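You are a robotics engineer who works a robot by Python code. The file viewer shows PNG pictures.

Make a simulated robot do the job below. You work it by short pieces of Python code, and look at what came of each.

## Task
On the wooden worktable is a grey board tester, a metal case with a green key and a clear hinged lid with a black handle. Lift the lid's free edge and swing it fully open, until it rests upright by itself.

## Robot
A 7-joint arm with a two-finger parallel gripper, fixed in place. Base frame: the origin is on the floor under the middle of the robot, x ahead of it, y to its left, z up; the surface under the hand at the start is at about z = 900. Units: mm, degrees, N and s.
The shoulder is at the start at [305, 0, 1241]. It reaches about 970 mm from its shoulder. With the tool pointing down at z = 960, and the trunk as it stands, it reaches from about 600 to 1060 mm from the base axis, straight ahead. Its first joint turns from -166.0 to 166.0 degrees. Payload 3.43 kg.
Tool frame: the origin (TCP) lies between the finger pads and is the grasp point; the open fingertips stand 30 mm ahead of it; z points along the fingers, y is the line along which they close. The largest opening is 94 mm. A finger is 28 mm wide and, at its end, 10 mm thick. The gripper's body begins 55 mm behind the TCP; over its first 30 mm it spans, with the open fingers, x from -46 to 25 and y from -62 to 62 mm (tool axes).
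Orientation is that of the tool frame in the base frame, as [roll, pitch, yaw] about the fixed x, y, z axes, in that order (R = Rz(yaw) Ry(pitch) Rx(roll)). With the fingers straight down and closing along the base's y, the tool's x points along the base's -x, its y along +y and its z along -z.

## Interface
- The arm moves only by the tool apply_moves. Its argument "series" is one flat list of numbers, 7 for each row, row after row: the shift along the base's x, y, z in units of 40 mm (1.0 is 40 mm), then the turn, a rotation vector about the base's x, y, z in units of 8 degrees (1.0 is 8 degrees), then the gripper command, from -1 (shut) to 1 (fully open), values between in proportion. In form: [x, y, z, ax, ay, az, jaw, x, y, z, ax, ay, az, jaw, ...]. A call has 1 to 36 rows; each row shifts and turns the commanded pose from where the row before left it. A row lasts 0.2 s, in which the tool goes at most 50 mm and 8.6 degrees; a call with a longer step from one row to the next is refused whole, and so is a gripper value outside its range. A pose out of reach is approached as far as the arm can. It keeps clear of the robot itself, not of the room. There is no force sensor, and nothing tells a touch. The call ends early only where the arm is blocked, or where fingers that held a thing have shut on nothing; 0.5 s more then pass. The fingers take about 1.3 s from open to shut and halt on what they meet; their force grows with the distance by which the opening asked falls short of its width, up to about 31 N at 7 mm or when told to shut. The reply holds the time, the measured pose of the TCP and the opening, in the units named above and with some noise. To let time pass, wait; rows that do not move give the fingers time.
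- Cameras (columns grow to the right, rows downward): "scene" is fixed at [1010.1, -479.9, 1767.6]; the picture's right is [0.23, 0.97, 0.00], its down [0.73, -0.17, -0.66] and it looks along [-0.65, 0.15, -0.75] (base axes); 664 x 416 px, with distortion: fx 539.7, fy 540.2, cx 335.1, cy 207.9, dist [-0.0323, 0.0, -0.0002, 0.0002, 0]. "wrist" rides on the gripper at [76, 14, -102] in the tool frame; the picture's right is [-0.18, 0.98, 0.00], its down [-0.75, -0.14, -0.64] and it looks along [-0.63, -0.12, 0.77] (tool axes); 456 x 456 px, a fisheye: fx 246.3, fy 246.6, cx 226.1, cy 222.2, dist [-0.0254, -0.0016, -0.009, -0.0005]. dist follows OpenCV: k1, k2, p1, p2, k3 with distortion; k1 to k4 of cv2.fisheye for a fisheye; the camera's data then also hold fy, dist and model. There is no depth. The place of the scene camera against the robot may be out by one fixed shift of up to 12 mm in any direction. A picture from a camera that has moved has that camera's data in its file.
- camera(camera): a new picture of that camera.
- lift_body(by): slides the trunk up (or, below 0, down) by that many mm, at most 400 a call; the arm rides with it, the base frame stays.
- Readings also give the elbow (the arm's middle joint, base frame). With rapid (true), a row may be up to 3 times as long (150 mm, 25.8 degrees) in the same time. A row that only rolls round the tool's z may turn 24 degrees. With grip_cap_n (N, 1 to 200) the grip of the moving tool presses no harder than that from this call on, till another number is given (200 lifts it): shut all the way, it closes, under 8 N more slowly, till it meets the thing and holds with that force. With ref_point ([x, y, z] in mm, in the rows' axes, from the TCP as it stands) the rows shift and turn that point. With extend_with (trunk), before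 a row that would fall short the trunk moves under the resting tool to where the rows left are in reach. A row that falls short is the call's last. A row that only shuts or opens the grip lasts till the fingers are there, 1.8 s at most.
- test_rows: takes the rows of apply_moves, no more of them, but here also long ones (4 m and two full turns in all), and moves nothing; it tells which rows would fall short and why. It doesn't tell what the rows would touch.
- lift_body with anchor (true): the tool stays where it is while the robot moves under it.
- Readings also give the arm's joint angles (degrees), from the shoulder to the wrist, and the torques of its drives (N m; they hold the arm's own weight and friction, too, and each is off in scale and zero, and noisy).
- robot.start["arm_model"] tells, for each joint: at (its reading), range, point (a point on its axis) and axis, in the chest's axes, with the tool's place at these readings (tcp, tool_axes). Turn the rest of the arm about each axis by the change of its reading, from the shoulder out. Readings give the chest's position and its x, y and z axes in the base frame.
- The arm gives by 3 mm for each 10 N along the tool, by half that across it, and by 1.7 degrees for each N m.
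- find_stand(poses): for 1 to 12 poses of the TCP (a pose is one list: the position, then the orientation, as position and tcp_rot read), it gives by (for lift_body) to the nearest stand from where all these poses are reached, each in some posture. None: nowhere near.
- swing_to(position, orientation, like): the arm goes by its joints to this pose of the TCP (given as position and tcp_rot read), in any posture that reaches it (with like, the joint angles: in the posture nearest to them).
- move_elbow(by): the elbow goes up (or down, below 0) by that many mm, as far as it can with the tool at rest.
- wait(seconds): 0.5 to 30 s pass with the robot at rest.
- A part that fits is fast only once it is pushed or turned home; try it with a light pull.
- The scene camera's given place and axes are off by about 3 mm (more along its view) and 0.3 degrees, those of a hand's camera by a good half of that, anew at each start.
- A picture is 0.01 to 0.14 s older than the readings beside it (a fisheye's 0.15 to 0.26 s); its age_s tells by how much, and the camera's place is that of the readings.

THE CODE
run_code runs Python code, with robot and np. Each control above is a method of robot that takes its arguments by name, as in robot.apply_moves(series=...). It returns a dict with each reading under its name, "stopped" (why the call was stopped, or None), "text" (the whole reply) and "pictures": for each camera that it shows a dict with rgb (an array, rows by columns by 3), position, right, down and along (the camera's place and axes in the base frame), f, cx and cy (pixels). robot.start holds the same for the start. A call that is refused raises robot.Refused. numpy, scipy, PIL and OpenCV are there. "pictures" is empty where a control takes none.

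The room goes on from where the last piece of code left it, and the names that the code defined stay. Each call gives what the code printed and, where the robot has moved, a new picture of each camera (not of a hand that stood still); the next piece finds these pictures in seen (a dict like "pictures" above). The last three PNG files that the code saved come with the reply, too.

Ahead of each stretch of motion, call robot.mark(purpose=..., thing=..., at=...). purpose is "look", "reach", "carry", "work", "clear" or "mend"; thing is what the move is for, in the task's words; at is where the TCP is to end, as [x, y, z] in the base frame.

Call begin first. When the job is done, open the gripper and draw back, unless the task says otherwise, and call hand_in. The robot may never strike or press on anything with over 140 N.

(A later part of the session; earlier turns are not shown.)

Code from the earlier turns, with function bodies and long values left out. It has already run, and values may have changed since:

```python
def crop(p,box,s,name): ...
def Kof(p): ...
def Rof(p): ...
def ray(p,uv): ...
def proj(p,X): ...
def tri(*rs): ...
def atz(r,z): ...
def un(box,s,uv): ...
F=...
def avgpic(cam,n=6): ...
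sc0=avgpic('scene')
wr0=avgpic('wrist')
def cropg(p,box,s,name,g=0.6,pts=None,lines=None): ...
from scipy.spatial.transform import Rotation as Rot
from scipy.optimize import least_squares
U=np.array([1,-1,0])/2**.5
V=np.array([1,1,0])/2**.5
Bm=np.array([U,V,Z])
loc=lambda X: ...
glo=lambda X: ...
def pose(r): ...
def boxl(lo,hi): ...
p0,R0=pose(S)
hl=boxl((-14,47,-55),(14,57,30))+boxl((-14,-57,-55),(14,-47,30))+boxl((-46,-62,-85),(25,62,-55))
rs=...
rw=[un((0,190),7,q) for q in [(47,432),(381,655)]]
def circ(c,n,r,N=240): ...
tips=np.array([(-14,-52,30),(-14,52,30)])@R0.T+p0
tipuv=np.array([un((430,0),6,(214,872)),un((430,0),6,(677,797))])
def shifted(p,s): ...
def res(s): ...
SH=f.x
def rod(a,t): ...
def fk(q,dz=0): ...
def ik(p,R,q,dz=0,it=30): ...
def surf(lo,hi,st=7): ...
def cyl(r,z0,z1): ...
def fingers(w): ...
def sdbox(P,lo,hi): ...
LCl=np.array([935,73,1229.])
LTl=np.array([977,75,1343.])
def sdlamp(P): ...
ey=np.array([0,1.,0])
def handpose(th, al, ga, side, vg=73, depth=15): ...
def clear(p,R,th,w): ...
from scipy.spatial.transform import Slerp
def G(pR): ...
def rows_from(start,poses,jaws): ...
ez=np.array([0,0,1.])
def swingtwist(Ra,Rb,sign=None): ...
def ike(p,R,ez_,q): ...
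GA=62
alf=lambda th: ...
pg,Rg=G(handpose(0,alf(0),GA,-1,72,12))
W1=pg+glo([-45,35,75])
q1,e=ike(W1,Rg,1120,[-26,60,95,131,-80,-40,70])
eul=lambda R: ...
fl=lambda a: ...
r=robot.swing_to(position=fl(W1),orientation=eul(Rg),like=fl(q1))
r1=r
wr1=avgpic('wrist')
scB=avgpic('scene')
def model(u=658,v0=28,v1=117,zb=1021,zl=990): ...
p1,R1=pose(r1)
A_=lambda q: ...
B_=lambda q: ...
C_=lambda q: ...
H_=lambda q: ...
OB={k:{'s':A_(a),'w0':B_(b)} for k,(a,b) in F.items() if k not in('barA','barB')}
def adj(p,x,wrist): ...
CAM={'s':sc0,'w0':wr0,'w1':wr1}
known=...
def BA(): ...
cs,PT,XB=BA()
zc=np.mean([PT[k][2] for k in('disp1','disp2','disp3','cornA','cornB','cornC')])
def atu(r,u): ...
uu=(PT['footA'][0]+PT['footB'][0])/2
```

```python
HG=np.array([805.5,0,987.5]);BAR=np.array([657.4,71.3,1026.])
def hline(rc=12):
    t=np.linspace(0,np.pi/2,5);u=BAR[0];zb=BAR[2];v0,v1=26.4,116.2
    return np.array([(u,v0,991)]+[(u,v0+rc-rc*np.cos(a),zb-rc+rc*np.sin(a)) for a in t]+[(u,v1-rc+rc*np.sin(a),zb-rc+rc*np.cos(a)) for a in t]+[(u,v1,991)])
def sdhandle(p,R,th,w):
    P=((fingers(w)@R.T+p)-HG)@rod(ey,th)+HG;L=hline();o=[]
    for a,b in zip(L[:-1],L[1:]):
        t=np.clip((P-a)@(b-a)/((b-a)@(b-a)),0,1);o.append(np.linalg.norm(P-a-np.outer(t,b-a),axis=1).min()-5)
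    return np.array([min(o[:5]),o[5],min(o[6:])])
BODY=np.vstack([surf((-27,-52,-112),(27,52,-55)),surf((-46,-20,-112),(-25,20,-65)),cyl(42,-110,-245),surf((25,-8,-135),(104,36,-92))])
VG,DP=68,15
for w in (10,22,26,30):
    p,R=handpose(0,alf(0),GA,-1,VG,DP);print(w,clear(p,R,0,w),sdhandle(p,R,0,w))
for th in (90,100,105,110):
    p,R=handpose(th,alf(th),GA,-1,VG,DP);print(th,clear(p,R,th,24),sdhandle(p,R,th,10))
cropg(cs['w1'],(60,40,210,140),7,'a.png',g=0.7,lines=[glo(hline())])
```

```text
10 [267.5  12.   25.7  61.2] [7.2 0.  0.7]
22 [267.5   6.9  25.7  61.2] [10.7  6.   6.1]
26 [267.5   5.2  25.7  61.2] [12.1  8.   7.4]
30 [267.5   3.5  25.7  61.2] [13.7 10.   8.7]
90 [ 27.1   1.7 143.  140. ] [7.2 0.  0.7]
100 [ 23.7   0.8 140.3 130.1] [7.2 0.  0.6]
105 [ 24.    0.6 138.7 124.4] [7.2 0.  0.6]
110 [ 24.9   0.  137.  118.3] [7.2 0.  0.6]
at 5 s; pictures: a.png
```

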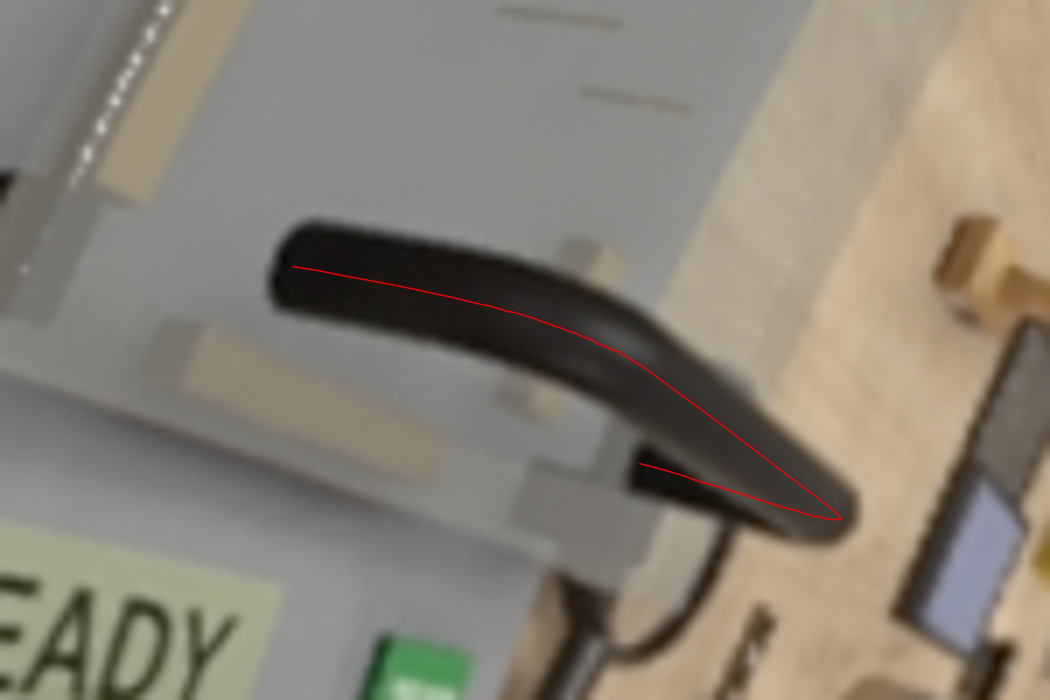

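```python
BODY=np.vstack([surf((-22,-55,-78),(22,55,-55),4),surf((-25,-52,-112),(25,52,-76)),surf((-46,-20,-112),(-25,20,-65),5),cyl(42,-110,-245),surf((25,-8,-135),(104,36,-92))])
def clear(p,R,th,w):
    Pf=fingers(w)@R.T+p;Pb=BODY@R.T+p;P=np.vstack([Pf,Pb]);Pl=(P-HG)@rod(ey,th)+HG;d=sdbox(Pl,(640,-5,985),(815,149,991))
    return np.array([sdlamp(P).min(),d[:len(Pf)].min(),d[len(Pf):].min(),min(sdbox(P,(592,-14,900),(818,161,961)).min(),sdbox(P,(603,3,900),(626,36,969)).min()),min(sdbox(P,(590,335,900),(1000,480,995)).min(),sdbox(P,(585,280,900),(1000,490,955)).min())])
for ga in (62,64):
  for vg,dp in((66,20),(66,23),(68,22)):
    for th,al in((0,58),(105,62),(105,68),(105,74)):
        p,R=handpose(th,al,ga,-1,vg,dp);print(ga,vg,dp,th,al,clear(p,R,th,24),sdhandle(p,R,th,10),round(np.linalg.norm(glo(p-205*R[:,2])-[305,0,1241])))
```

```text
62 66 20 0 58 [266.6   7.3  19.6  26.7  61.1] [10.3  0.   0.9] 389
62 66 20 105 62 [ 23.2   7.1  16.9 134.2 120.5] [10.3  0.   0.9] 740
62 66 20 105 68 [ 21.8   6.8  12.8 137.1 121.7] [10.3  0.   0.9] 731
62 66 20 105 74 [ 22.    6.7   8.7 140.3 123.2] [10.3  0.   0.9] 722
62 66 23 0 58 [267.5   8.1  21.   27.5  60.6] [13.1  0.   0.8] 388
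62 66 23 105 62 [ 23.3   7.8  18.3 136.5 119.5] [13.1  0.   0.8] 741
62 66 23 105 68 [ 21.8   7.3  14.2 139.4 120.7] [13.1  0.   0.8] 732
62 66 23 105 74 [ 22.1   7.1  10.1 142.6 122.3] [13.1  0.   0.8] 723
62 68 22 0 58 [267.6   7.8  20.5  27.2  59.9] [13.8  0.   0.4] 389
62 68 22 105 62 [ 24.2   7.6  17.8 136.5 118.5] [13.8  0.   0.4] 741
62 68 22 105 68 [ 22.8   7.1  13.7 139.4 119.7] [13.8  0.   0.4] 732
62 68 22 105 74 [ 23.    6.9   9.6 142.6 121.3] [13.8  0.   0.4] 723
64 66 20 0 58 [265.9   7.3  16.9  25.3  58.4] [10.7  0.   0.3] 397
64 66 20 105 62 [ 27.2   6.9  14.2 129.  117.7] [10.7  0.   0.3] 736
64 66 20 105 68 [ 25.9   6.6  10.1 131.8 118.5] [10.7  0.   0.3] 728
64 66 20 105 74 [ 26.3   6.5   6.  135.  119.7] [10.7  0.   0.3] 719
64 66 23 0 58 [266.8   8.   18.2  26.   57.8] [13.6  0.   0.5] 396
64 66 23 105 62 [ 27.1   7.5  15.5 131.3 116.5] [13.6  0.   0.5] 737
64 66 23 105 68 [ 25.9   7.1  11.4 134.  117.4] [13.6  0.   0.5] 729
64 66 23 105 74 [ 26.2   6.9   7.3 137.2 118.6] [13.6  0.   0.5] 720
64 68 22 0 58 [266.8   7.7  17.8  25.8  57.1] [14.3  0.   0.1] 396
64 68 22 105 62 [ 27.9   7.3  15.1 131.3 115.5] [14.3  0.   0.1] 737
64 68 22 105 68 [ 26.8   6.9  11.  134.1 116.4] [14.3  0.   0.1] 729
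64 68 22 105 74 [ 27.1   6.8   6.9 137.3 117.6] [14.3  0.   0.1] 720
at 5 s; pictures: none, as the robot has not moved
```

```python
GA,AL,VG,DP=63,62,66,19
HP=lambda th:G(handpose(th,AL,GA,-1,VG,DP))
nvec=lambda th:glo(rod(ey,th-AL)@ez)
pg,Rg2=HP(0)
W2=pg+30*nvec(0)+16*V
sl=Slerp([0,1],Rot.from_matrix([Rg,Rg2]))
c=W2+18*nvec(0)+10*V
ts=[.12,.32,.55,.76,.92,1]
path=[((1-t)**2*W1+2*t*(1-t)*c+t*t*W2,sl(t).as_matrix()) for t in ts]
for p,R in path: print(loc(p),clear(loc(p),Bm@R,0,94),sdhandle(loc(p),Bm@R,0,60))
full=path+[HP(th) for th in range(0,111,5)]
t=robot.test_rows(series=rows_from((W1,Rg),full,[24]*len(full)))['text'];print(t)
if t.startswith('every'):
    robot.mark(purpose='reach',thing="the lid's black handle",at=fl(pg))
    r=robot.apply_moves(series=rows_from((W1,Rg),path,[25]*6));print(r['text'],W2,eul(Rg2));cmd=path[-1]
```

```text
[ 608.3  115.5 1088.4] [246.5  52.4  88.7  65.   88.2] [69.7 43.2 43.9]
[ 609.4  111.9 1073.2] [253.8  42.   77.5  49.7  78.9] [62.6 36.4 38.2]
[ 612.4  107.7 1059.4] [259.1  31.8  66.2  35.7  73.2] [56.8 32.6 36.1]
[ 616.6  103.7 1050.4] [260.9  23.9  56.5  26.5  72. ] [52.3 30.5 35.2]
[ 620.9  100.5 1045.7] [260.2  18.5  49.4  21.7  69.8] [48.4 28.7 33.6]
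[ 623.3   98.9 1044.1] [259.3  15.7  45.9  20.   68.7] [46.2 27.5 32.2]
every row is in reach
clock: 6.6
position: [511.4, -370.6, 1045.0]
tcp_rot: [103.7, 24.7, -14.9]
gripper_width: 25.1
joint angles: [-33.9, 65.9, 105.5, 135.3, -84.2, -20.7, 87.0]
joint torques: [0.68, 15.35, -8.06, 5.61, -0.17, 0.98, 0.04]
elbow: [627.2, 169.6, 1066.3]
joints allow a turn about the tool's z of: [260.0, -270.0]
trunk travel left (down, up): [-356.0, 134.0]
chest position: [305.5, 0.1, 1239.0]
chest axes: [[1.0, 0.0, -0.0015], [0.0, 1.0, -0.0002], [0.0015, 0.0002, 1.0]] [ 510.7 -370.8 1044.1] [103.57106893302748, 24.727446198581102, -15.011904842047086]
at 7 s; pictures: scene, wrist
```

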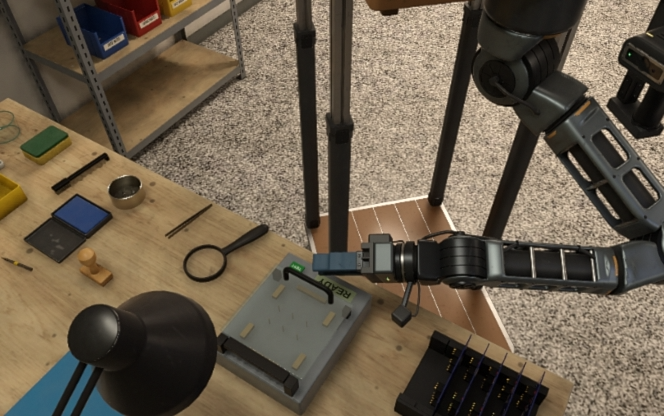

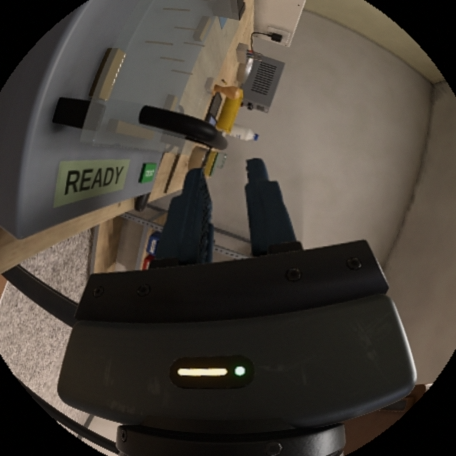

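```python
r2=r;wr2=avgpic('wrist',4);p2,R2=pose(r2)
WC=lambda p:adj(p,XB[6:12],1)
fb=lambda w:boxl((-14,w/2,10),(14,w/2+10,30))+boxl((-14,-w/2-10,10),(14,-w/2,30))
lidl=np.array([(640,-4,991),(640,149,991),(795,149,991),(795,-4,991),(640,-4,991)],float)
cropg(WC(wr2),(40,0,300,230),4,'a.png',g=0.6,lines=[glo(hline()),glo(lidl)]+[l@R2.T+p2 for l in fb(25)],pts=[glo(PT[k]) for k in PT])
cropg(WC(wr2),(120,80,290,210),6,'b.png',g=0.6,lines=[l@Rg2.T+pg for l in fb(25)])
```

```text
at 7 s; pictures: a.png, b.png
```

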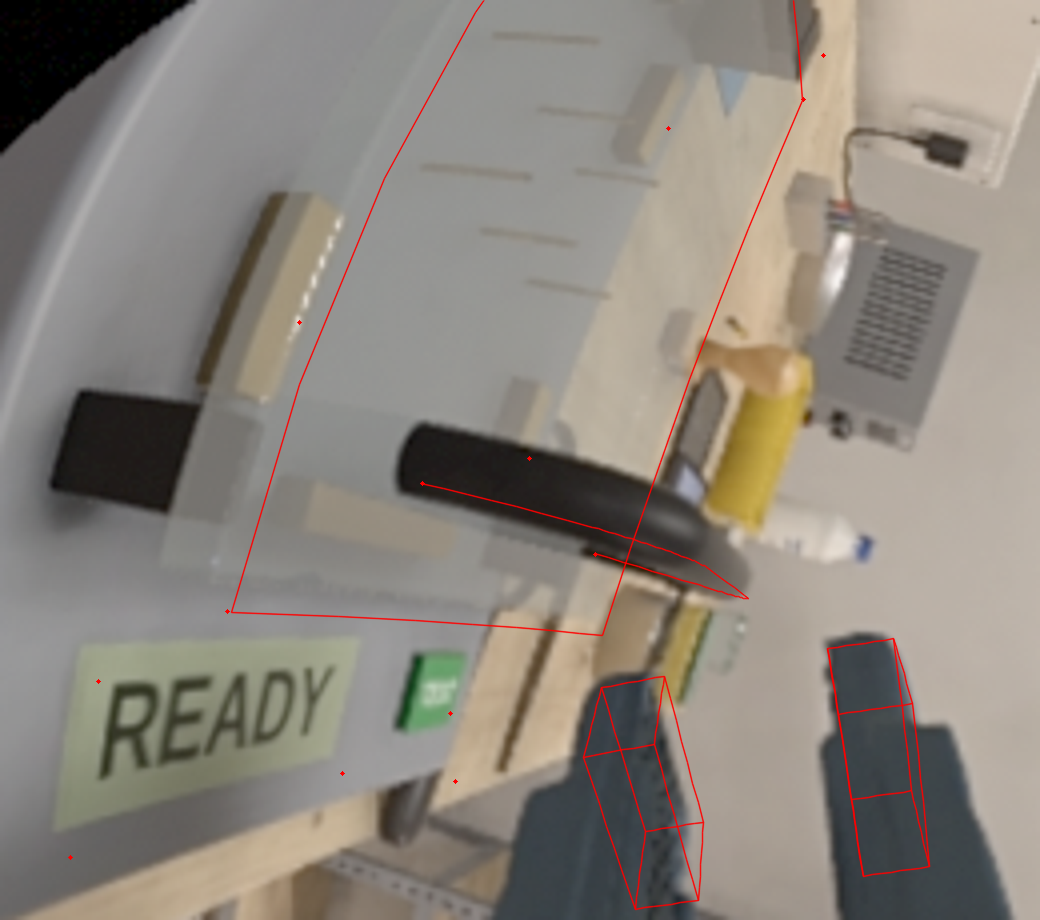

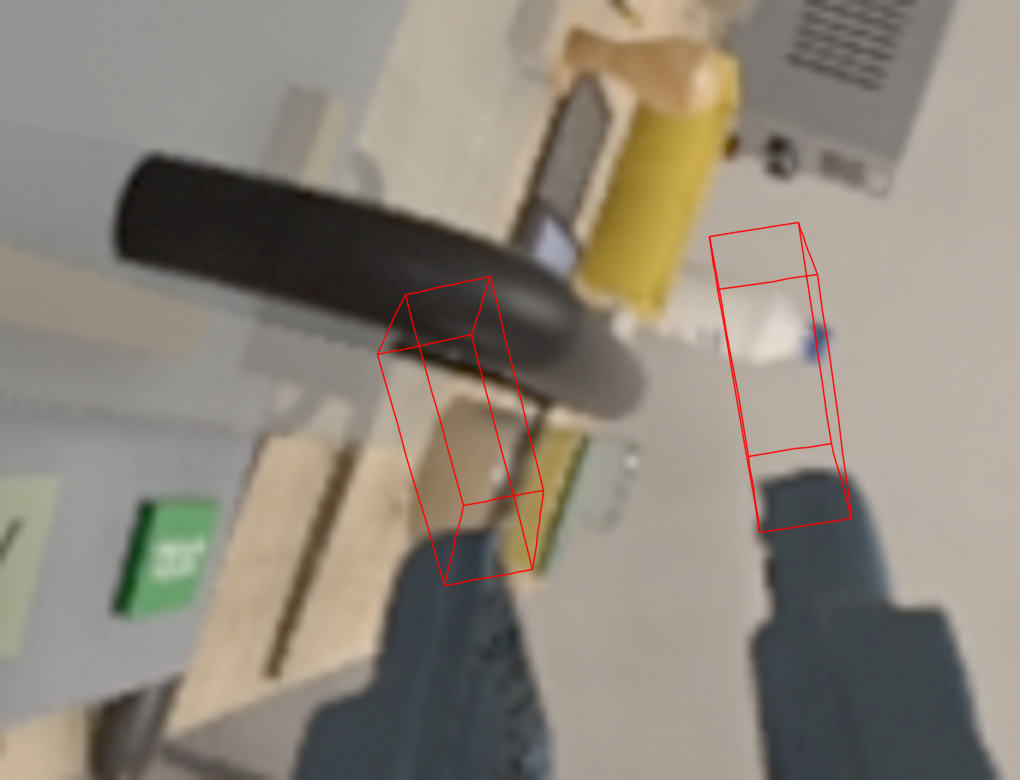

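```python
for w,(p,R) in ((wr0,(p0,R0)),(wr1,(p1,R1)),(wr2,(p2,R2))): print((w['position']-p)@R,np.round(Rof(w).T@R,3).tolist())
print(np.round(XB[12:24],2).tolist())
D_=lambda q:un((40,0),4,q)
for k,q in {'key':(438,691),'footB':(412,459),'cornA':(446,772),'disp1':(330,765),'disp2':(53,830),'disp3':(80,645),'pad1':(660,113),'pad3':(284,297),'lidFL':(212,575),'lidBR':(797,79),'pad4':(521,440)}.items(): OB[k]['w2']=D_(q)
OB['disp4']={'w1':C_((502,618)),'w2':D_((361,637))}
OB['post1']={'w1':C_((228,322)),'w2':D_((79,391))}
OB['post2']={'w1':C_((192,404)),'w2':D_((51,486))}
for i,(a,b) in enumerate([((585,140),(421,166)),((679,145),(532,177)),((656,207),(480,230)),((745,217),(577,243)),((670,15),(493,35)),((763,15),(600,41)),((716,265),(527,282)),((794,277),(610,296))]): OB['pin%d'%i]={'w1':C_(a),'w2':D_(b)}
CAM['w2']=wr2
cs,PT,XB=BA();print(np.round(XB[12:30],2).tolist())
for k in OB:
    print(k,{c:np.round(proj(cs[c],glo(PT[k]))[0]-q,1).tolist() for c,q in OB[k].items()})
uu=(PT['footA'][0]+PT['footB'][0])/2
for q in [(570,215),(650,260),(730,303)]: print('bar s',atu(ray(cs['s'],A_(q)),uu))
for q in [(290,433),(370,474),(450,513)]: print('bar w0',atu(ray(cs['w0'],B_(q)),uu))
cropg(wr2,(40,0,300,230),4,'a.png',g=0.6,lines=[glo(hline()),glo(lidl)]+[l@R2.T+p2 for l in fb(25)])
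```

```text
[  75.1   14.9 -102.2] [[-0.184, 0.983, -0.002], [-0.754, -0.142, -0.641], [-0.631, -0.116, 0.767]]
[  76.5   14.7 -103.9] [[-0.184, 0.983, -0.0], [-0.752, -0.141, -0.643], [-0.632, -0.119, 0.766]]
[  78.3   13.3 -102. ] [[-0.185, 0.983, 0.0], [-0.753, -0.142, -0.643], [-0.632, -0.119, 0.766]]
[-0.04, 0.02, -0.06, 0.0, -0.03, 0.01, -0.04, -0.04, -0.05, 0.01, 0.01, 0.01]
[4.12, -5.56, -1.88, -0.12, -0.09, -0.2, -0.29, 0.51, -1.54, 0.04, -0.11, 0.06] 0.6103499637436991
key [615.4  17.3 965.2]
footA [658.1  26.2 990.4]
footB [657.9 116.3 990.8]
cornA [591.8 -15.9 959.9]
cornB [592.5 159.2 959.4]
cornC [817.  160.4 959. ]
disp1 [603.2  56.  961.2]
disp2 [603.5 135.8 961.5]
disp3 [627.2 136.8 962.5]
pad1 [764.4  20.4 968.4]
pad2 [763.7 123.9 968.4]
pad3 [674.7 123.4 968.3]
knot [561.2 164.  901.3]
hingeB [807.4 140.  992.6]
hingeA [806.7   6.2 992.4]
pad4 [675.4  20.  967. ]
lidFL [640.7 148.8 989.5]
lidBR [797.6  -2.8 990.1]
disp4 [627.4  56.4 961.2]
post1 [656.5 148.5 962.3]
post2 [645.6 147.  960.6]
pin0 [706.2  98.6 964.1]
pin1 [706.   99.  983.5]
pin2 [706.1  70.7 964.2]
pin3 [706.8  69.7 982.6]
pin4 [733.4  99.7 965.1]
pin5 [733.3 100.2 983.9]
pin6 [705.5  44.3 965.2]
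pin7 [705.6  45.1 983.5]
[-0.03, 0.01, -0.08, 0.01, -0.03, 0.0, -0.44, -0.92, -0.73, 0.07, -0.08, 0.02, 0.45, 1.77, 0.6, -0.06, 0.07, -0.0]
key {'s': [-0.5, 0.7], 'w0': [0.2, 0.2], 'w1': [-0.2, 0.3], 'w2': [0.3, 0.8]}
footA {'s': [0.0, -0.3], 'w0': [-0.0, -0.0], 'w1': [-0.1, -0.5]}
footB {'s': [0.1, 0.0], 'w0': [-0.2, 0.4], 'w1': [0.1, 0.6], 'w2': [-0.2, -0.2]}
cornA {'s': [0.4, 0.0], 'w0': [-0.1, -0.6], 'w1': [0.2, 0.0], 'w2': [0.1, -0.8]}
cornB {'s': [-0.1, -0.0], 'w0': [0.1, 0.0]}
cornC {'s': [-0.2, -0.1], 'w0': [0.4, 0.1]}
disp1 {'s': [0.3, -0.5], 'w0': [0.1, -0.3], 'w1': [-0.4, 0.0], 'w2': [0.3, -1.7]}
disp2 {'s': [0.2, 0.0], 'w0': [-0.1, -0.3], 'w1': [-0.1, -0.4], 'w2': [0.1, 0.1]}
disp3 {'s': [-0.4, 1.2], 'w0': [0.0, 0.2], 'w1': [-0.1, -0.1], 'w2': [0.2, 0.7]}
pad1 {'s': [0.0, 0.0], 'w0': [-0.1, 0.0], 'w1': [-0.1, -0.5], 'w2': [0.1, 0.5]}
pad2 {'s': [0.1, 0.0], 'w0': [-0.1, -0.0]}
pad3 {'s': [-0.0, -0.0], 'w0': [-0.2, 0.0], 'w1': [-0.9, -0.4], 'w2': [0.3, 0.2]}
knot {'s': [-0.0, -0.0], 'w0': [0.1, 0.0]}
hingeB {'s': [0.1, 0.0], 'w0': [-0.2, -0.0]}
hingeA {'s': [-0.0, -0.0], 'w0': [0.1, 0.0]}
pad4 {'s': [-0.0, -0.1], 'w1': [-0.1, -0.5], 'w2': [0.0, 0.3]}
lidFL {'s': [-0.1, -1.0], 'w1': [-0.1, -0.8], 'w2': [-0.1, 0.1]}
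lidBR {'s': [0.1, 1.4], 'w1': [0.4, 0.5], 'w2': [-0.0, 0.8]}
disp4 {'w1': [0.3, -0.2], 'w2': [-0.2, 0.2]}
post1 {'w1': [-0.1, 0.1], 'w2': [0.0, -0.0]}
post2 {'w1': [0.2, -0.1], 'w2': [-0.1, 0.1]}
pin0 {'w1': [-0.0, 0.1], 'w2': [0.0, -0.1]}
pin1 {'w1': [-0.0, 0.2], 'w2': [0.0, -0.1]}
pin2 {'w1': [-0.0, 0.0], 'w2': [0.0, -0.0]}
pin3 {'w1': [-0.0, 0.0], 'w2': [0.0, -0.0]}
pin4 {'w1': [-0.0, 0.1], 'w2': [0.0, -0.1]}
pin5 {'w1': [-0.0, 0.2], 'w2': [0.0, -0.1]}
pin6 {'w1': [-0.0, 0.1], 'w2': [0.0, -0.1]}
pin7 {'w1': [-0.0, 0.1], 'w2': [0.0, -0.0]}
bar s [ 658.    46.5 1026.3]
bar s [ 658.    73.  1024.9]
bar s [ 658.    99.1 1024.6]
bar w0 [ 658.    47.4 1025. ]
bar w0 [ 658.    77.4 1025.9]
bar w0 [ 658.   105.3 1025.2]
at 7 s; pictures: a.png
```

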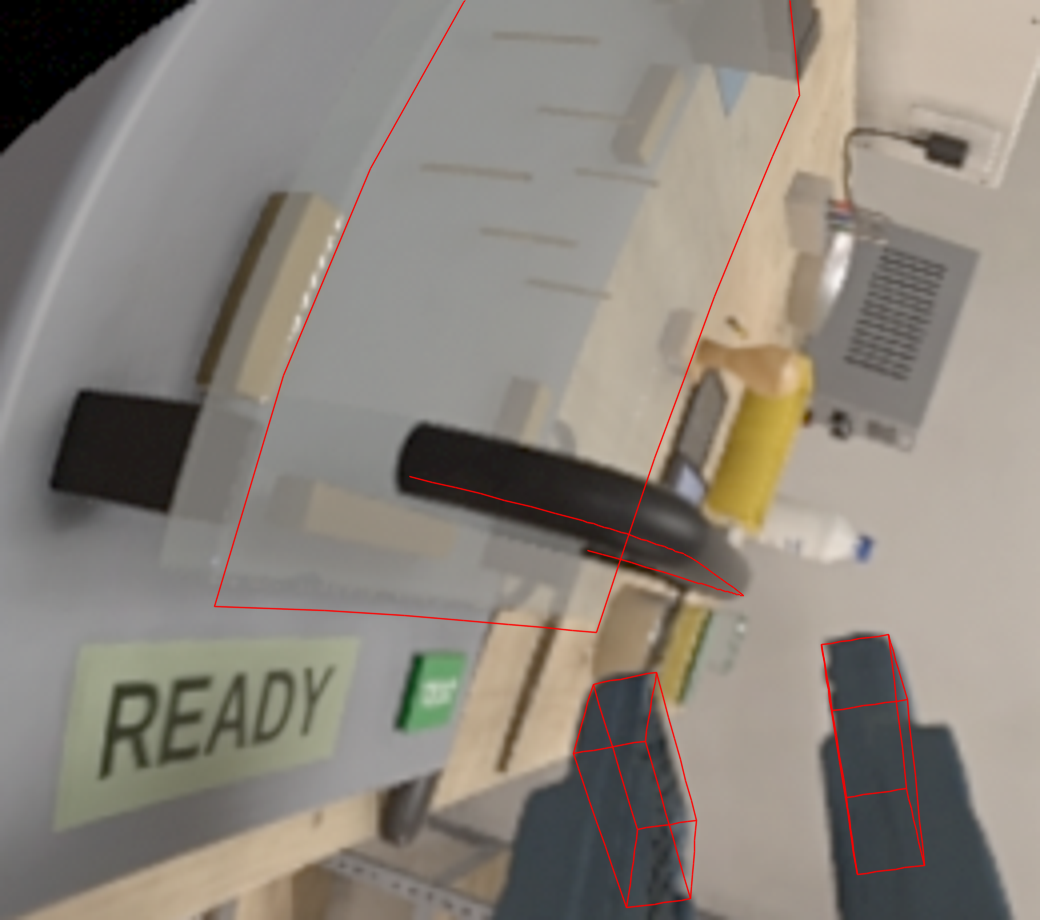

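```python
for i in range(5):
    c=robot.camera(camera='wrist');print(c.get('position'),c.get('tcp_rot'),loc(c['pictures']['wrist']['position']))
print(c['text'])
print('cmd',loc(cmd[0]+cmd[1]@[76,14,-102]),'read',loc(p2+R2@[76,14,-102]),'BA',loc(cs['w2']['position']),'seen',loc(seen['wrist']['position']) if 'wrist' in seen else None)
print('W1 cmd',loc(W1+Rg@[76,14,-102]),'read',loc(p1+R1@[76,14,-102]),'BA',loc(cs['w1']['position']),'given',loc(wr1['position']))
```

```text
None None [ 650.5  226.  1046. ]
None None [ 650.5  226.  1046. ]
None None [ 650.5  226.  1046. ]
None None [ 650.5  226.  1046. ]
None None [ 650.5  226.  1046. ]
taken
cmd [ 648.8  224.3 1046.4] read [ 649.   225.  1047.5] BA [ 648.7  227.4 1046.9] seen [ 650.5  226.  1046. ]
W1 cmd [ 631.9  243.3 1100.7] read [ 632.7  243.1 1100. ] BA [ 633.3  247.2 1100. ] given [ 632.6  245.  1100.8]
at 7 s; pictures: none, as the robot has not moved
```

```python
HG=np.array([806.5,0,986.8]);BAR=np.array([658,71.3,1025.2]);VG=64.5
pg,Rg2=HP(0)
path=[(W2+(pg-W2)*t,Rg2) for t in (.25,.6,.87,1)]
robot.mark(purpose='reach',thing="the lid's black handle",at=fl(pg))
r=robot.apply_moves(series=rows_from(cmd,path+[path[-1]],[25]*4+[0]),grip_cap_n=10);print(r['text'],pg);cmd=path[-1]
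wr3=avgpic('wrist',3);sc3=avgpic('scene',3)
cropg(wr3,(40,0,300,280),3,'a.png',g=0.6)
cropg(sc3,(200,220,440,416),4,'b.png',g=0.7)
```

```text
clock: 9.1
position: [517.4, -401.2, 1029.1]
tcp_rot: [103.8, 24.6, -14.9]
gripper_width: 14.4
joint angles: [-29.0, 63.8, 104.7, 130.6, -82.1, -20.5, 86.5]
joint torques: [0.99, 15.74, -9.55, 6.05, -0.17, 1.7, 0.1]
elbow: [636.2, 143.2, 1051.8]
joints allow a turn about the tool's z of: [260.0, -270.0]
trunk travel left (down, up): [-356.0, 134.0]
chest position: [305.6, 0.1, 1238.9]
chest axes: [[1.0, 0.0, -0.0015], [0.0, 1.0, -0.0002], [0.0015, 0.0002, 1.0]] [ 517.5 -402.3 1029.2]
at 9 s; pictures: scene, wrist, a.png, b.png
```

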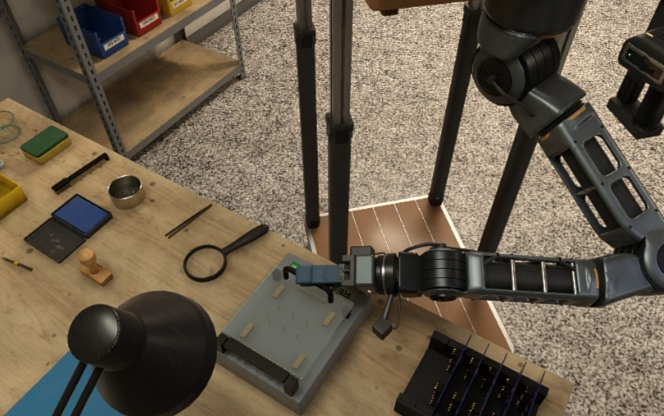

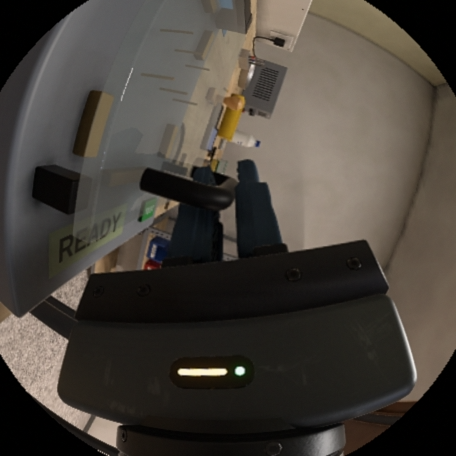

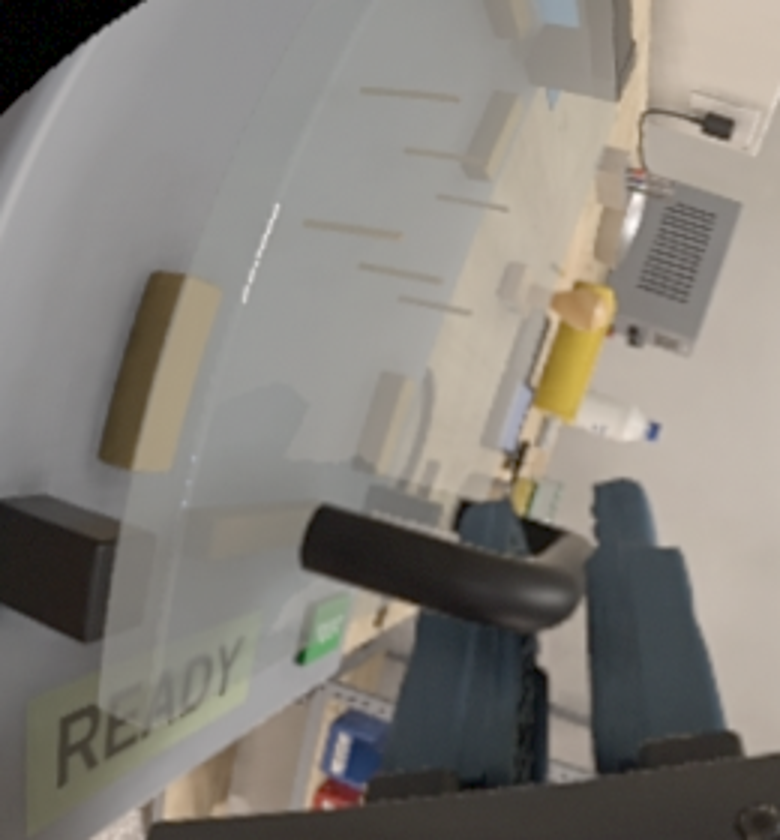

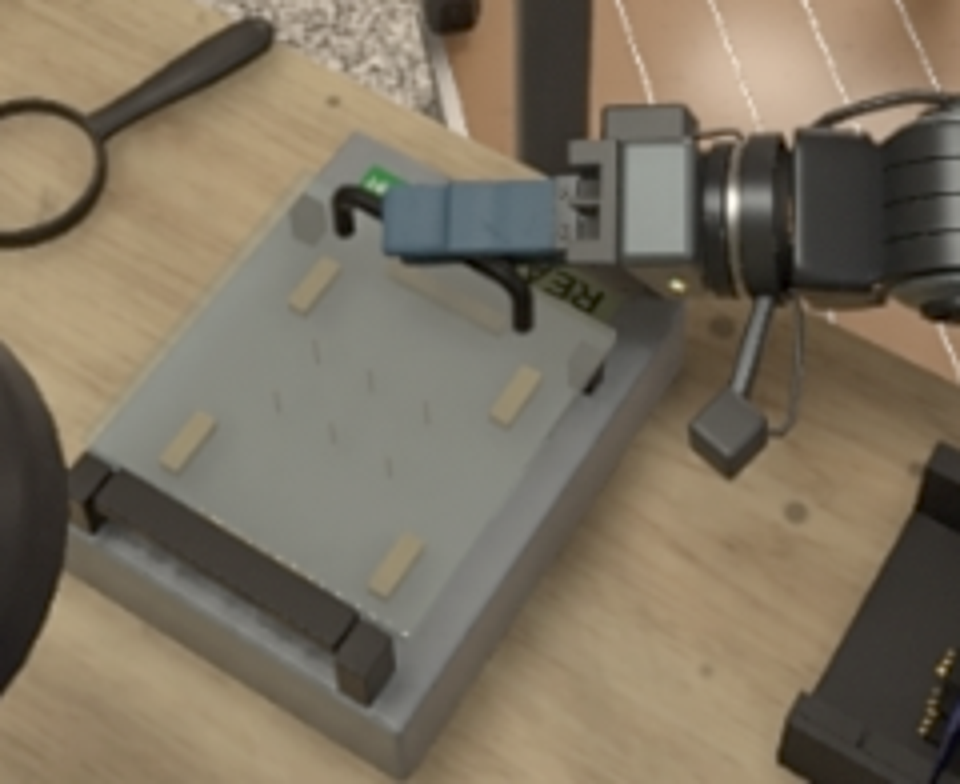

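```python
ths=[1.5,5,10,16,22,28,34,40,46,52,58,63,66]
path=[HP(t) for t in ths]
robot.mark(purpose='work',thing="the tester's clear hinged lid",at=fl(HP(100)[0]))
r=robot.apply_moves(series=rows_from(cmd,path,[0]*len(path)));print(r['text'],path[-1][0],eul(path[-1][1]));cmd=path[-1]
wr4=avgpic('wrist',3);sc4=avgpic('scene',3)
SC=lambda p:adj(p,XB[:6],0)
rotl=lambda L,th:glo((np.array(L)-HG)@rod(ey,th).T+HG)
casel=glo([PT['cornA'],PT['cornB'],PT['cornC']])
cropg(wr4,(40,0,300,280),3,'a.png',g=0.6)
cropg(SC(sc4),(170,220,410,416),4,'b.png',g=0.7,lines=[rotl(hline(),66),rotl(lidl,66),casel])
```

```text
clock: 12.0
position: [610.1, -494.8, 1148.1]
tcp_rot: [-170.8, 62.7, 52.9]
gripper_width: 14.3
joint angles: [-3.0, 81.6, 81.0, 94.7, -132.2, -58.4, 53.2]
joint torques: [1.13, 24.37, -9.89, 1.81, -0.5, 1.05, 0.07]
elbow: [706.9, -15.8, 1189.9]
joints allow a turn about the tool's z of: [130.0, -240.0]
trunk travel left (down, up): [-356.0, 134.0]
chest position: [305.8, -0.3, 1239.5]
chest axes: [[1.0, 0.0003, -0.0016], [-0.0003, 1.0, 0.0002], [0.0016, -0.0002, 1.0]] [ 610.4 -495.2 1146.7] [-171.24371374330616, 62.7273513041223, 52.79560349934677]
at 12 s; pictures: scene, wrist, a.png, b.png
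```

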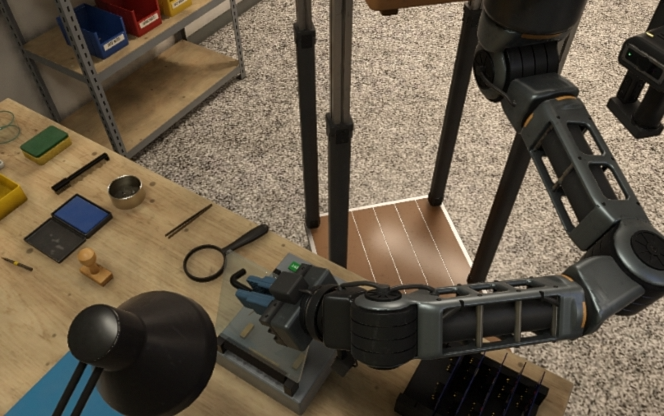

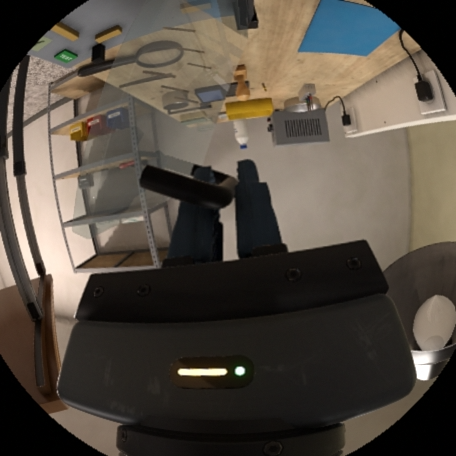

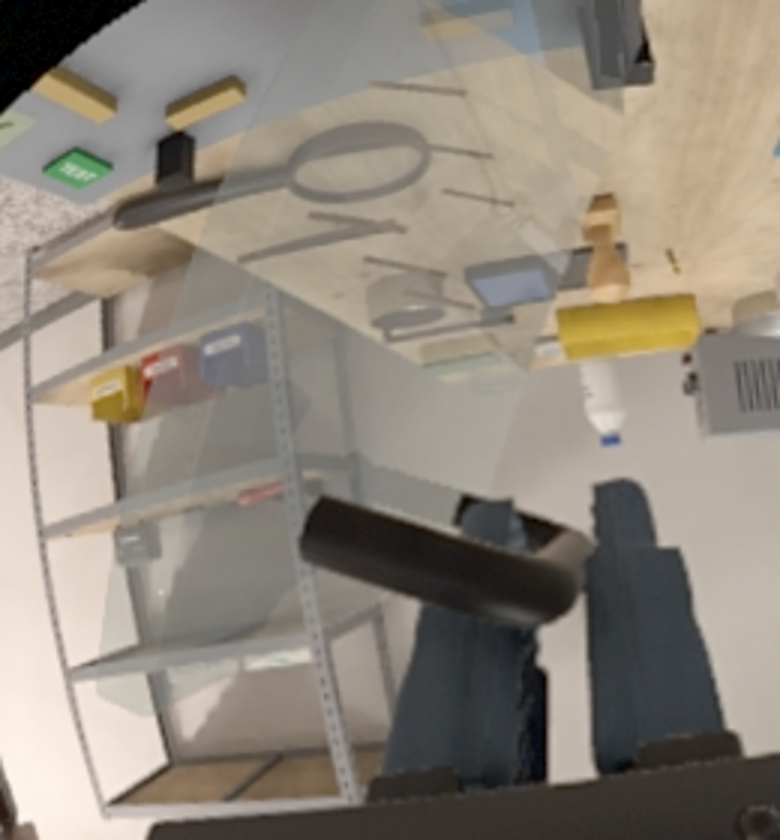

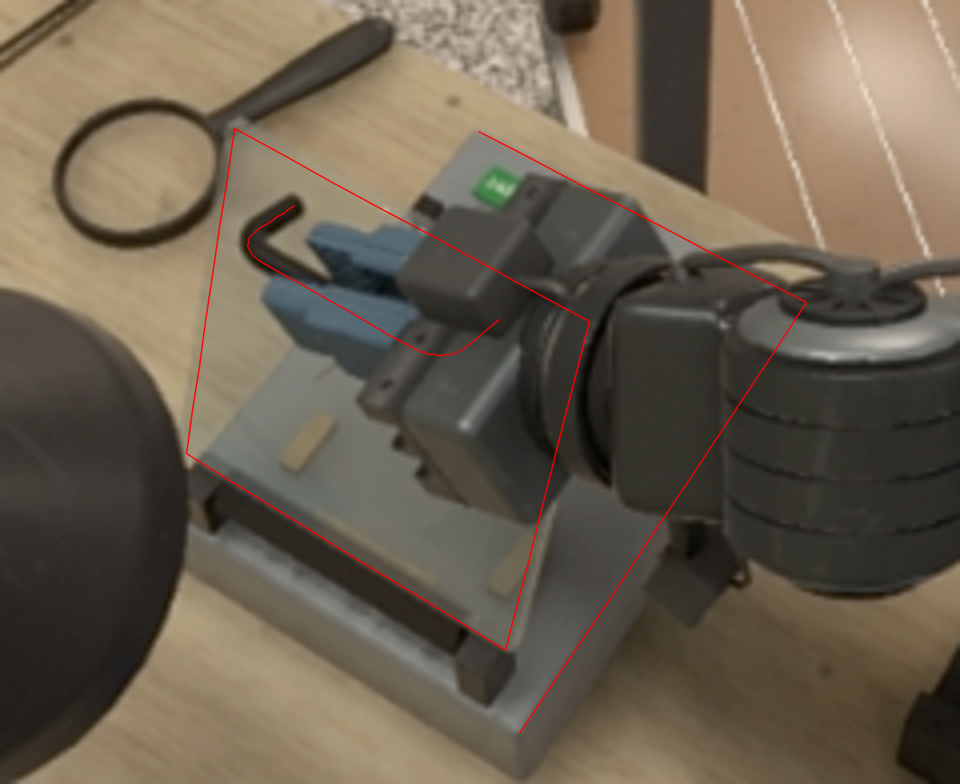

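```python
r4=r
cropg(WC(wr4),(336,210,456,410),5,'a.png',g=0.6,lines=[glo(circ(LCl,LTl-LCl,70,40))])
for th in (75,85,90,95,100,105,110):
    p,R=handpose(th,AL,GA,-1,VG,DP);P=BODY@R.T+p;d=sdlamp(P);print(th,clear(p,R,th,24),BODY[d.argmin()],P[d.argmin()])
```

```text
75 [ 50.4   6.   14.2 139.6 143.6] [-46.   20.  -80.7] [ 844.   132.4 1219.7]
85 [ 31.1   6.   14.2 137.1 138.2] [-46.   20.  -96.3] [ 886.7  146.4 1216.2]
90 [ 27.8   6.   14.2 135.6 134.5] [ -46.    15.  -101.6] [ 903.1  151.  1212.8]
95 [ 25.1   6.   14.2 134.  130.2] [ -46.   -10.  -101.6] [ 901.4  151.  1217.1]
100 [ 22.5   6.   14.2 132.3 125.5] [ -46.   -20.  -101.6] [ 913.3  151.  1214.1]
105 [ 24.6   6.   14.2 130.5 120.3] [ -46.   -20.  -101.6] [ 932.7  151.  1203.9]
110 [ 30.8   6.   14.2 128.6 115. ] [ -46.   -20.  -101.6] [ 951.1  151.  1192.1]
at 12 s; pictures: a.png
```

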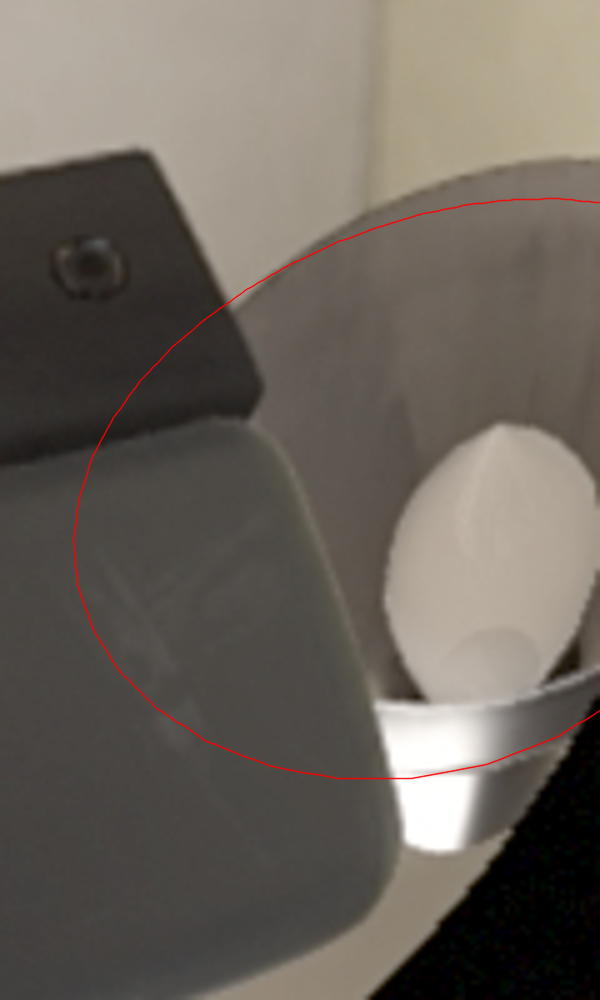

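```python
E_=lambda q:un((336,210),5,q)
rw4=[E_(q) for q in [(240,302),(330,237),(430,185),(560,158),(385,703),(470,704),(540,690),(595,672)]]
c4=WC(wr4)
top=tri(ray(cs['s'],un((40,276),5,(268,285))),ray(cs['w0'],un((0,190),7,(88,902))))[0]
def res(x):
    c=x[:3];r=x[3];n=np.array([x[4],x[5],1]);n/=np.linalg.norm(n);o=[];Cc=circ(c,n,r,1500)
    for cam,qs in((cs['s'],rs[2:9]),(c4,rw4)):
        Q=proj(cam,Cc).astype(np.float64)
        for q in qs:
            i=np.linalg.norm(Q[:-1]-q,axis=1).argmin();t=Q[i+1]-Q[i];t/=np.linalg.norm(t);d=np.array(q)-Q[i];o.append(t[0]*d[1]-t[1]*d[0])
    Q=proj(cs['w0'],Cc); a,b=np.array(rw); t=(b-a)/np.linalg.norm(b-a)
    o+= [((Q@t).min()-a@t),((Q@t).max()-b@t),(proj(cs['w0'],c)[0]-(a+b)/2)@np.array([-t[1],t[0]])]
    o+=list(np.cross(top-c,n)/6)
    return o
f=least_squares(res,np.r_[glo(LCl),68,.25,-.25]);print(f.x,f.fun)
nn=np.array([f.x[4],f.x[5],1]);nn/=np.linalg.norm(nn)
LCl=loc(f.x[:3]);LTl=LCl+loc(nn)*125;LRr=f.x[3];print(LCl,LTl,loc(top),LRr)
def sdlamp(P):
    n=LTl-LCl;L=np.linalg.norm(n);n=n/L;h=(P-LCl)@n;r=np.linalg.norm(P-LCl-np.outer(h,n),axis=1)
    poly=np.array([(0,0),(LRr,0),(LRr-2,15),(28,82),(28,L+5),(0,L+5)],float);Q=np.c_[r,h];d=np.full(len(P),1e9)
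    for a,b in zip(poly[:-1],poly[1:]):
        t=np.clip((Q-a)@(b-a)/((b-a)@(b-a)),0,1);d=np.minimum(d,np.linalg.norm(Q-a-np.outer(t,b-a),axis=1))
    ins=(h>0)&(h<L+5)&(r<np.interp(h,[0,15,82,L+5],[LRr,LRr-2,28,28]))
    return np.where(ins,-d,d)
for ga,al in((63,62),(66,62),(68,62)):
  for th in (85,90,95,100,105,110):
    p,R=handpose(th,al,ga,-1,VG,DP);P=BODY@R.T+p;d=sdlamp(P);print(ga,th,clear(p,R,th,24),sdhandle(p,R,th,14),BODY[d.argmin()],P[d.argmin()])
cropg(c4,(336,210,456,410),5,'a.png',g=0.6,lines=[glo(circ(LCl,LTl-LCl,LRr,40))])
p4,R4=pose(r4)
cropg(SC(sc4),(60,240,400,416),4,'b.png',g=0.7,lines=[glo(circ(LCl,LTl-LCl,LRr,40))]+[l@R4.T+p4 for l in boxl((-46,-20,-112),(-25,20,-65))])
```

```text
[ 710.5 -614.2 1225.2   68.8    0.4   -0.3] [ 1.6  0.5  0.4  1.6 -0.  -1.3 -1.8  2.2  0.7 -1.4 -2.2  4.1  0.9 -1.4
 -3.6 -2.8 -1.5 -1.1  0.8  1.5  0.1]
[ 936.7   68.1 1225.2] [ 986.1   77.  1339.7] [ 977.2   74.  1343.7] 68.77754925727862
63 85 [ 30.9   6.   14.2 137.1 138.2] [9.2 2.  2.7] [-46.   20.  -91.1] [ 885.8  141.7 1214. ]
63 90 [ 26.    6.   14.2 135.6 134.5] [9.2 2.  2.7] [-46.   20.  -96.3] [ 906.4  146.4 1208.3]
63 95 [ 24.    6.   14.2 134.  130.2] [9.2 2.  2.7] [-46.    0.  -96.3] [ 908.5  146.4 1209.7]
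63 100 [ 20.7   6.   14.2 132.3 125.5] [9.2 2.  2.7] [-46.  -20.  -96.3] [ 911.8  146.4 1212.2]
63 105 [ 20.9   6.   14.2 130.5 120.3] [9.2 2.  2.7] [-46.  -20.  -96.3] [ 931.1  146.4 1202.2]
63 110 [ 26.    6.   14.2 128.6 115. ] [9.2 2.  2.7] [-46.  -20.  -91.1] [ 947.6  141.7 1188.9]
66 85 [ 36.3   5.6  10.2 129.2 132.3] [9.6 2.  2. ] [-46.   20.  -85.9] [ 883.3  141.6 1208.2]
66 90 [ 32.    5.6  10.2 127.8 129. ] [9.6 2.  2. ] [-46.   20.  -91.1] [ 903.3  146.4 1202.6]
66 95 [ 29.8   5.6  10.2 126.2 125.3] [9.6 2.  2. ] [-46.   -5.  -91.1] [ 900.8  146.4 1206.9]
66 100 [ 26.3   5.6  10.2 124.5 121.1] [9.6 2.  2. ] [-46.  -20.  -91.1] [ 907.8  146.4 1207.1]
66 105 [ 26.5   5.6  10.2 122.7 116.6] [9.6 2.  2. ] [-46.  -20.  -91.1] [ 926.6  146.4 1197.4]
66 110 [ 30.9   5.6  10.2 120.8 111.9] [9.6 2.  2. ] [-46.  -20.  -91.1] [ 944.5  146.4 1186.2]
68 85 [ 39.9   5.4   7.5 124.  128.8] [9.9 2.  1. ] [-46.   20.  -85.9] [ 882.2  144.5 1205.7]
68 90 [ 35.8   5.4   7.5 122.6 125.8] [9.9 2.  1. ] [-46.   20.  -91.1] [ 901.9  149.4 1200. ]
68 95 [ 33.6   5.4   7.5 121.  122.4] [9.9 2.  1. ] [-46.   -5.  -85.9] [ 898.1  144.5 1202.8]
68 100 [ 30.    5.4   7.5 119.3 118.6] [9.9 2.  1. ] [-46.  -20.  -85.9] [ 904.8  144.5 1203.3]
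68 105 [ 30.2   5.4   7.5 117.6 114.6] [9.9 2.  1. ] [-46.  -20.  -91.1] [ 924.6  149.4 1195.3]
68 110 [ 34.2   5.4   7.5 115.7 110.3] [9.9 2.  1. ] [-46.  -20.  -85.9] [ 940.9  144.5 1182.9]
at 12 s; pictures: a.png, b.png
```

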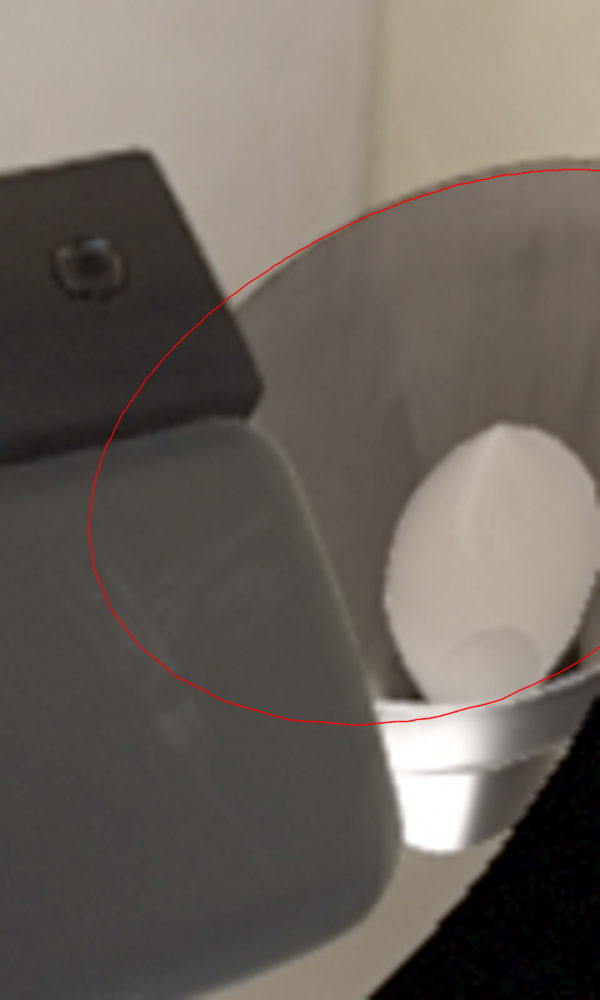

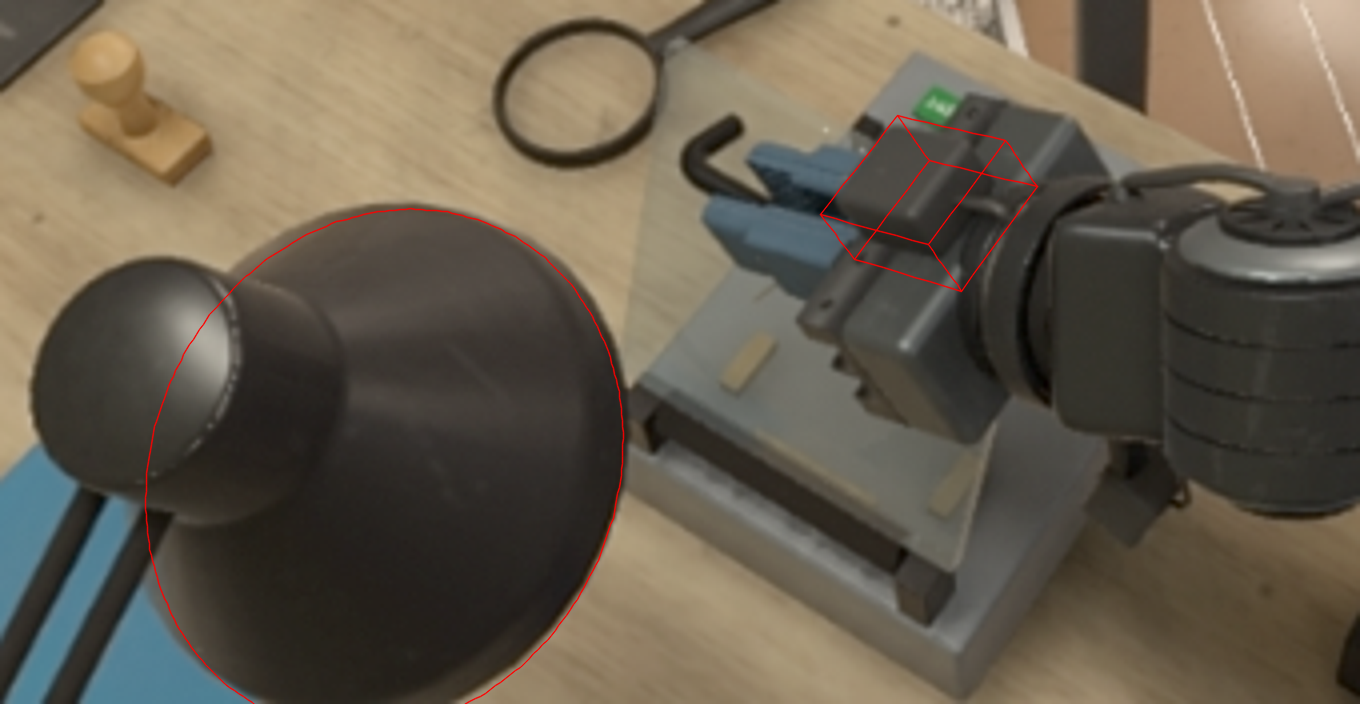

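```python
ths=[68,72,77,82,87,91,94,95.5,96]
path=[HP(t) for t in ths]
robot.mark(purpose='work',thing="the tester's clear hinged lid",at=fl(HP(100)[0]))
r=robot.apply_moves(series=rows_from(cmd,path,[0]*6+[24]*3));print(r['text'],path[-1][0],eul(path[-1][1]));cmd=path[-1]
def look(th):
    w=avgpic('wrist',3);s=avgpic('scene',3)
    cropg(w,(40,0,300,280),3,'a.png',g=0.6)
    cropg(SC(s),(150,220,390,416),4,'b.png',g=0.7,lines=[rotl(lidl,th),casel])
    return w,s
wr5,sc5=look(96)
```

```text
clock: 14.1
position: [670.4, -555.3, 1137.5]
tcp_rot: [-124.0, 47.5, 92.5]
gripper_width: 24.8
joint angles: [14.9, 80.4, 75.2, 57.9, -140.5, -84.0, 42.5]
joint torques: [-0.2, 29.11, -7.55, 2.93, -0.67, 0.35, 0.1]
elbow: [684.4, -141.0, 1181.0]
joints allow a turn about the tool's z of: [140.0, -220.0]
trunk travel left (down, up): [-356.0, 134.0]
chest position: [307.2, 0.2, 1238.9]
chest axes: [[1.0, 0.0, -0.0016], [0.0, 1.0, 0.0005], [0.0016, -0.0005, 1.0]] [ 669.3 -554.1 1137.6] [-123.94325862648452, 47.61891319546986, 92.66084078895447]
at 14 s; pictures: scene, wrist, a.png, b.png
```

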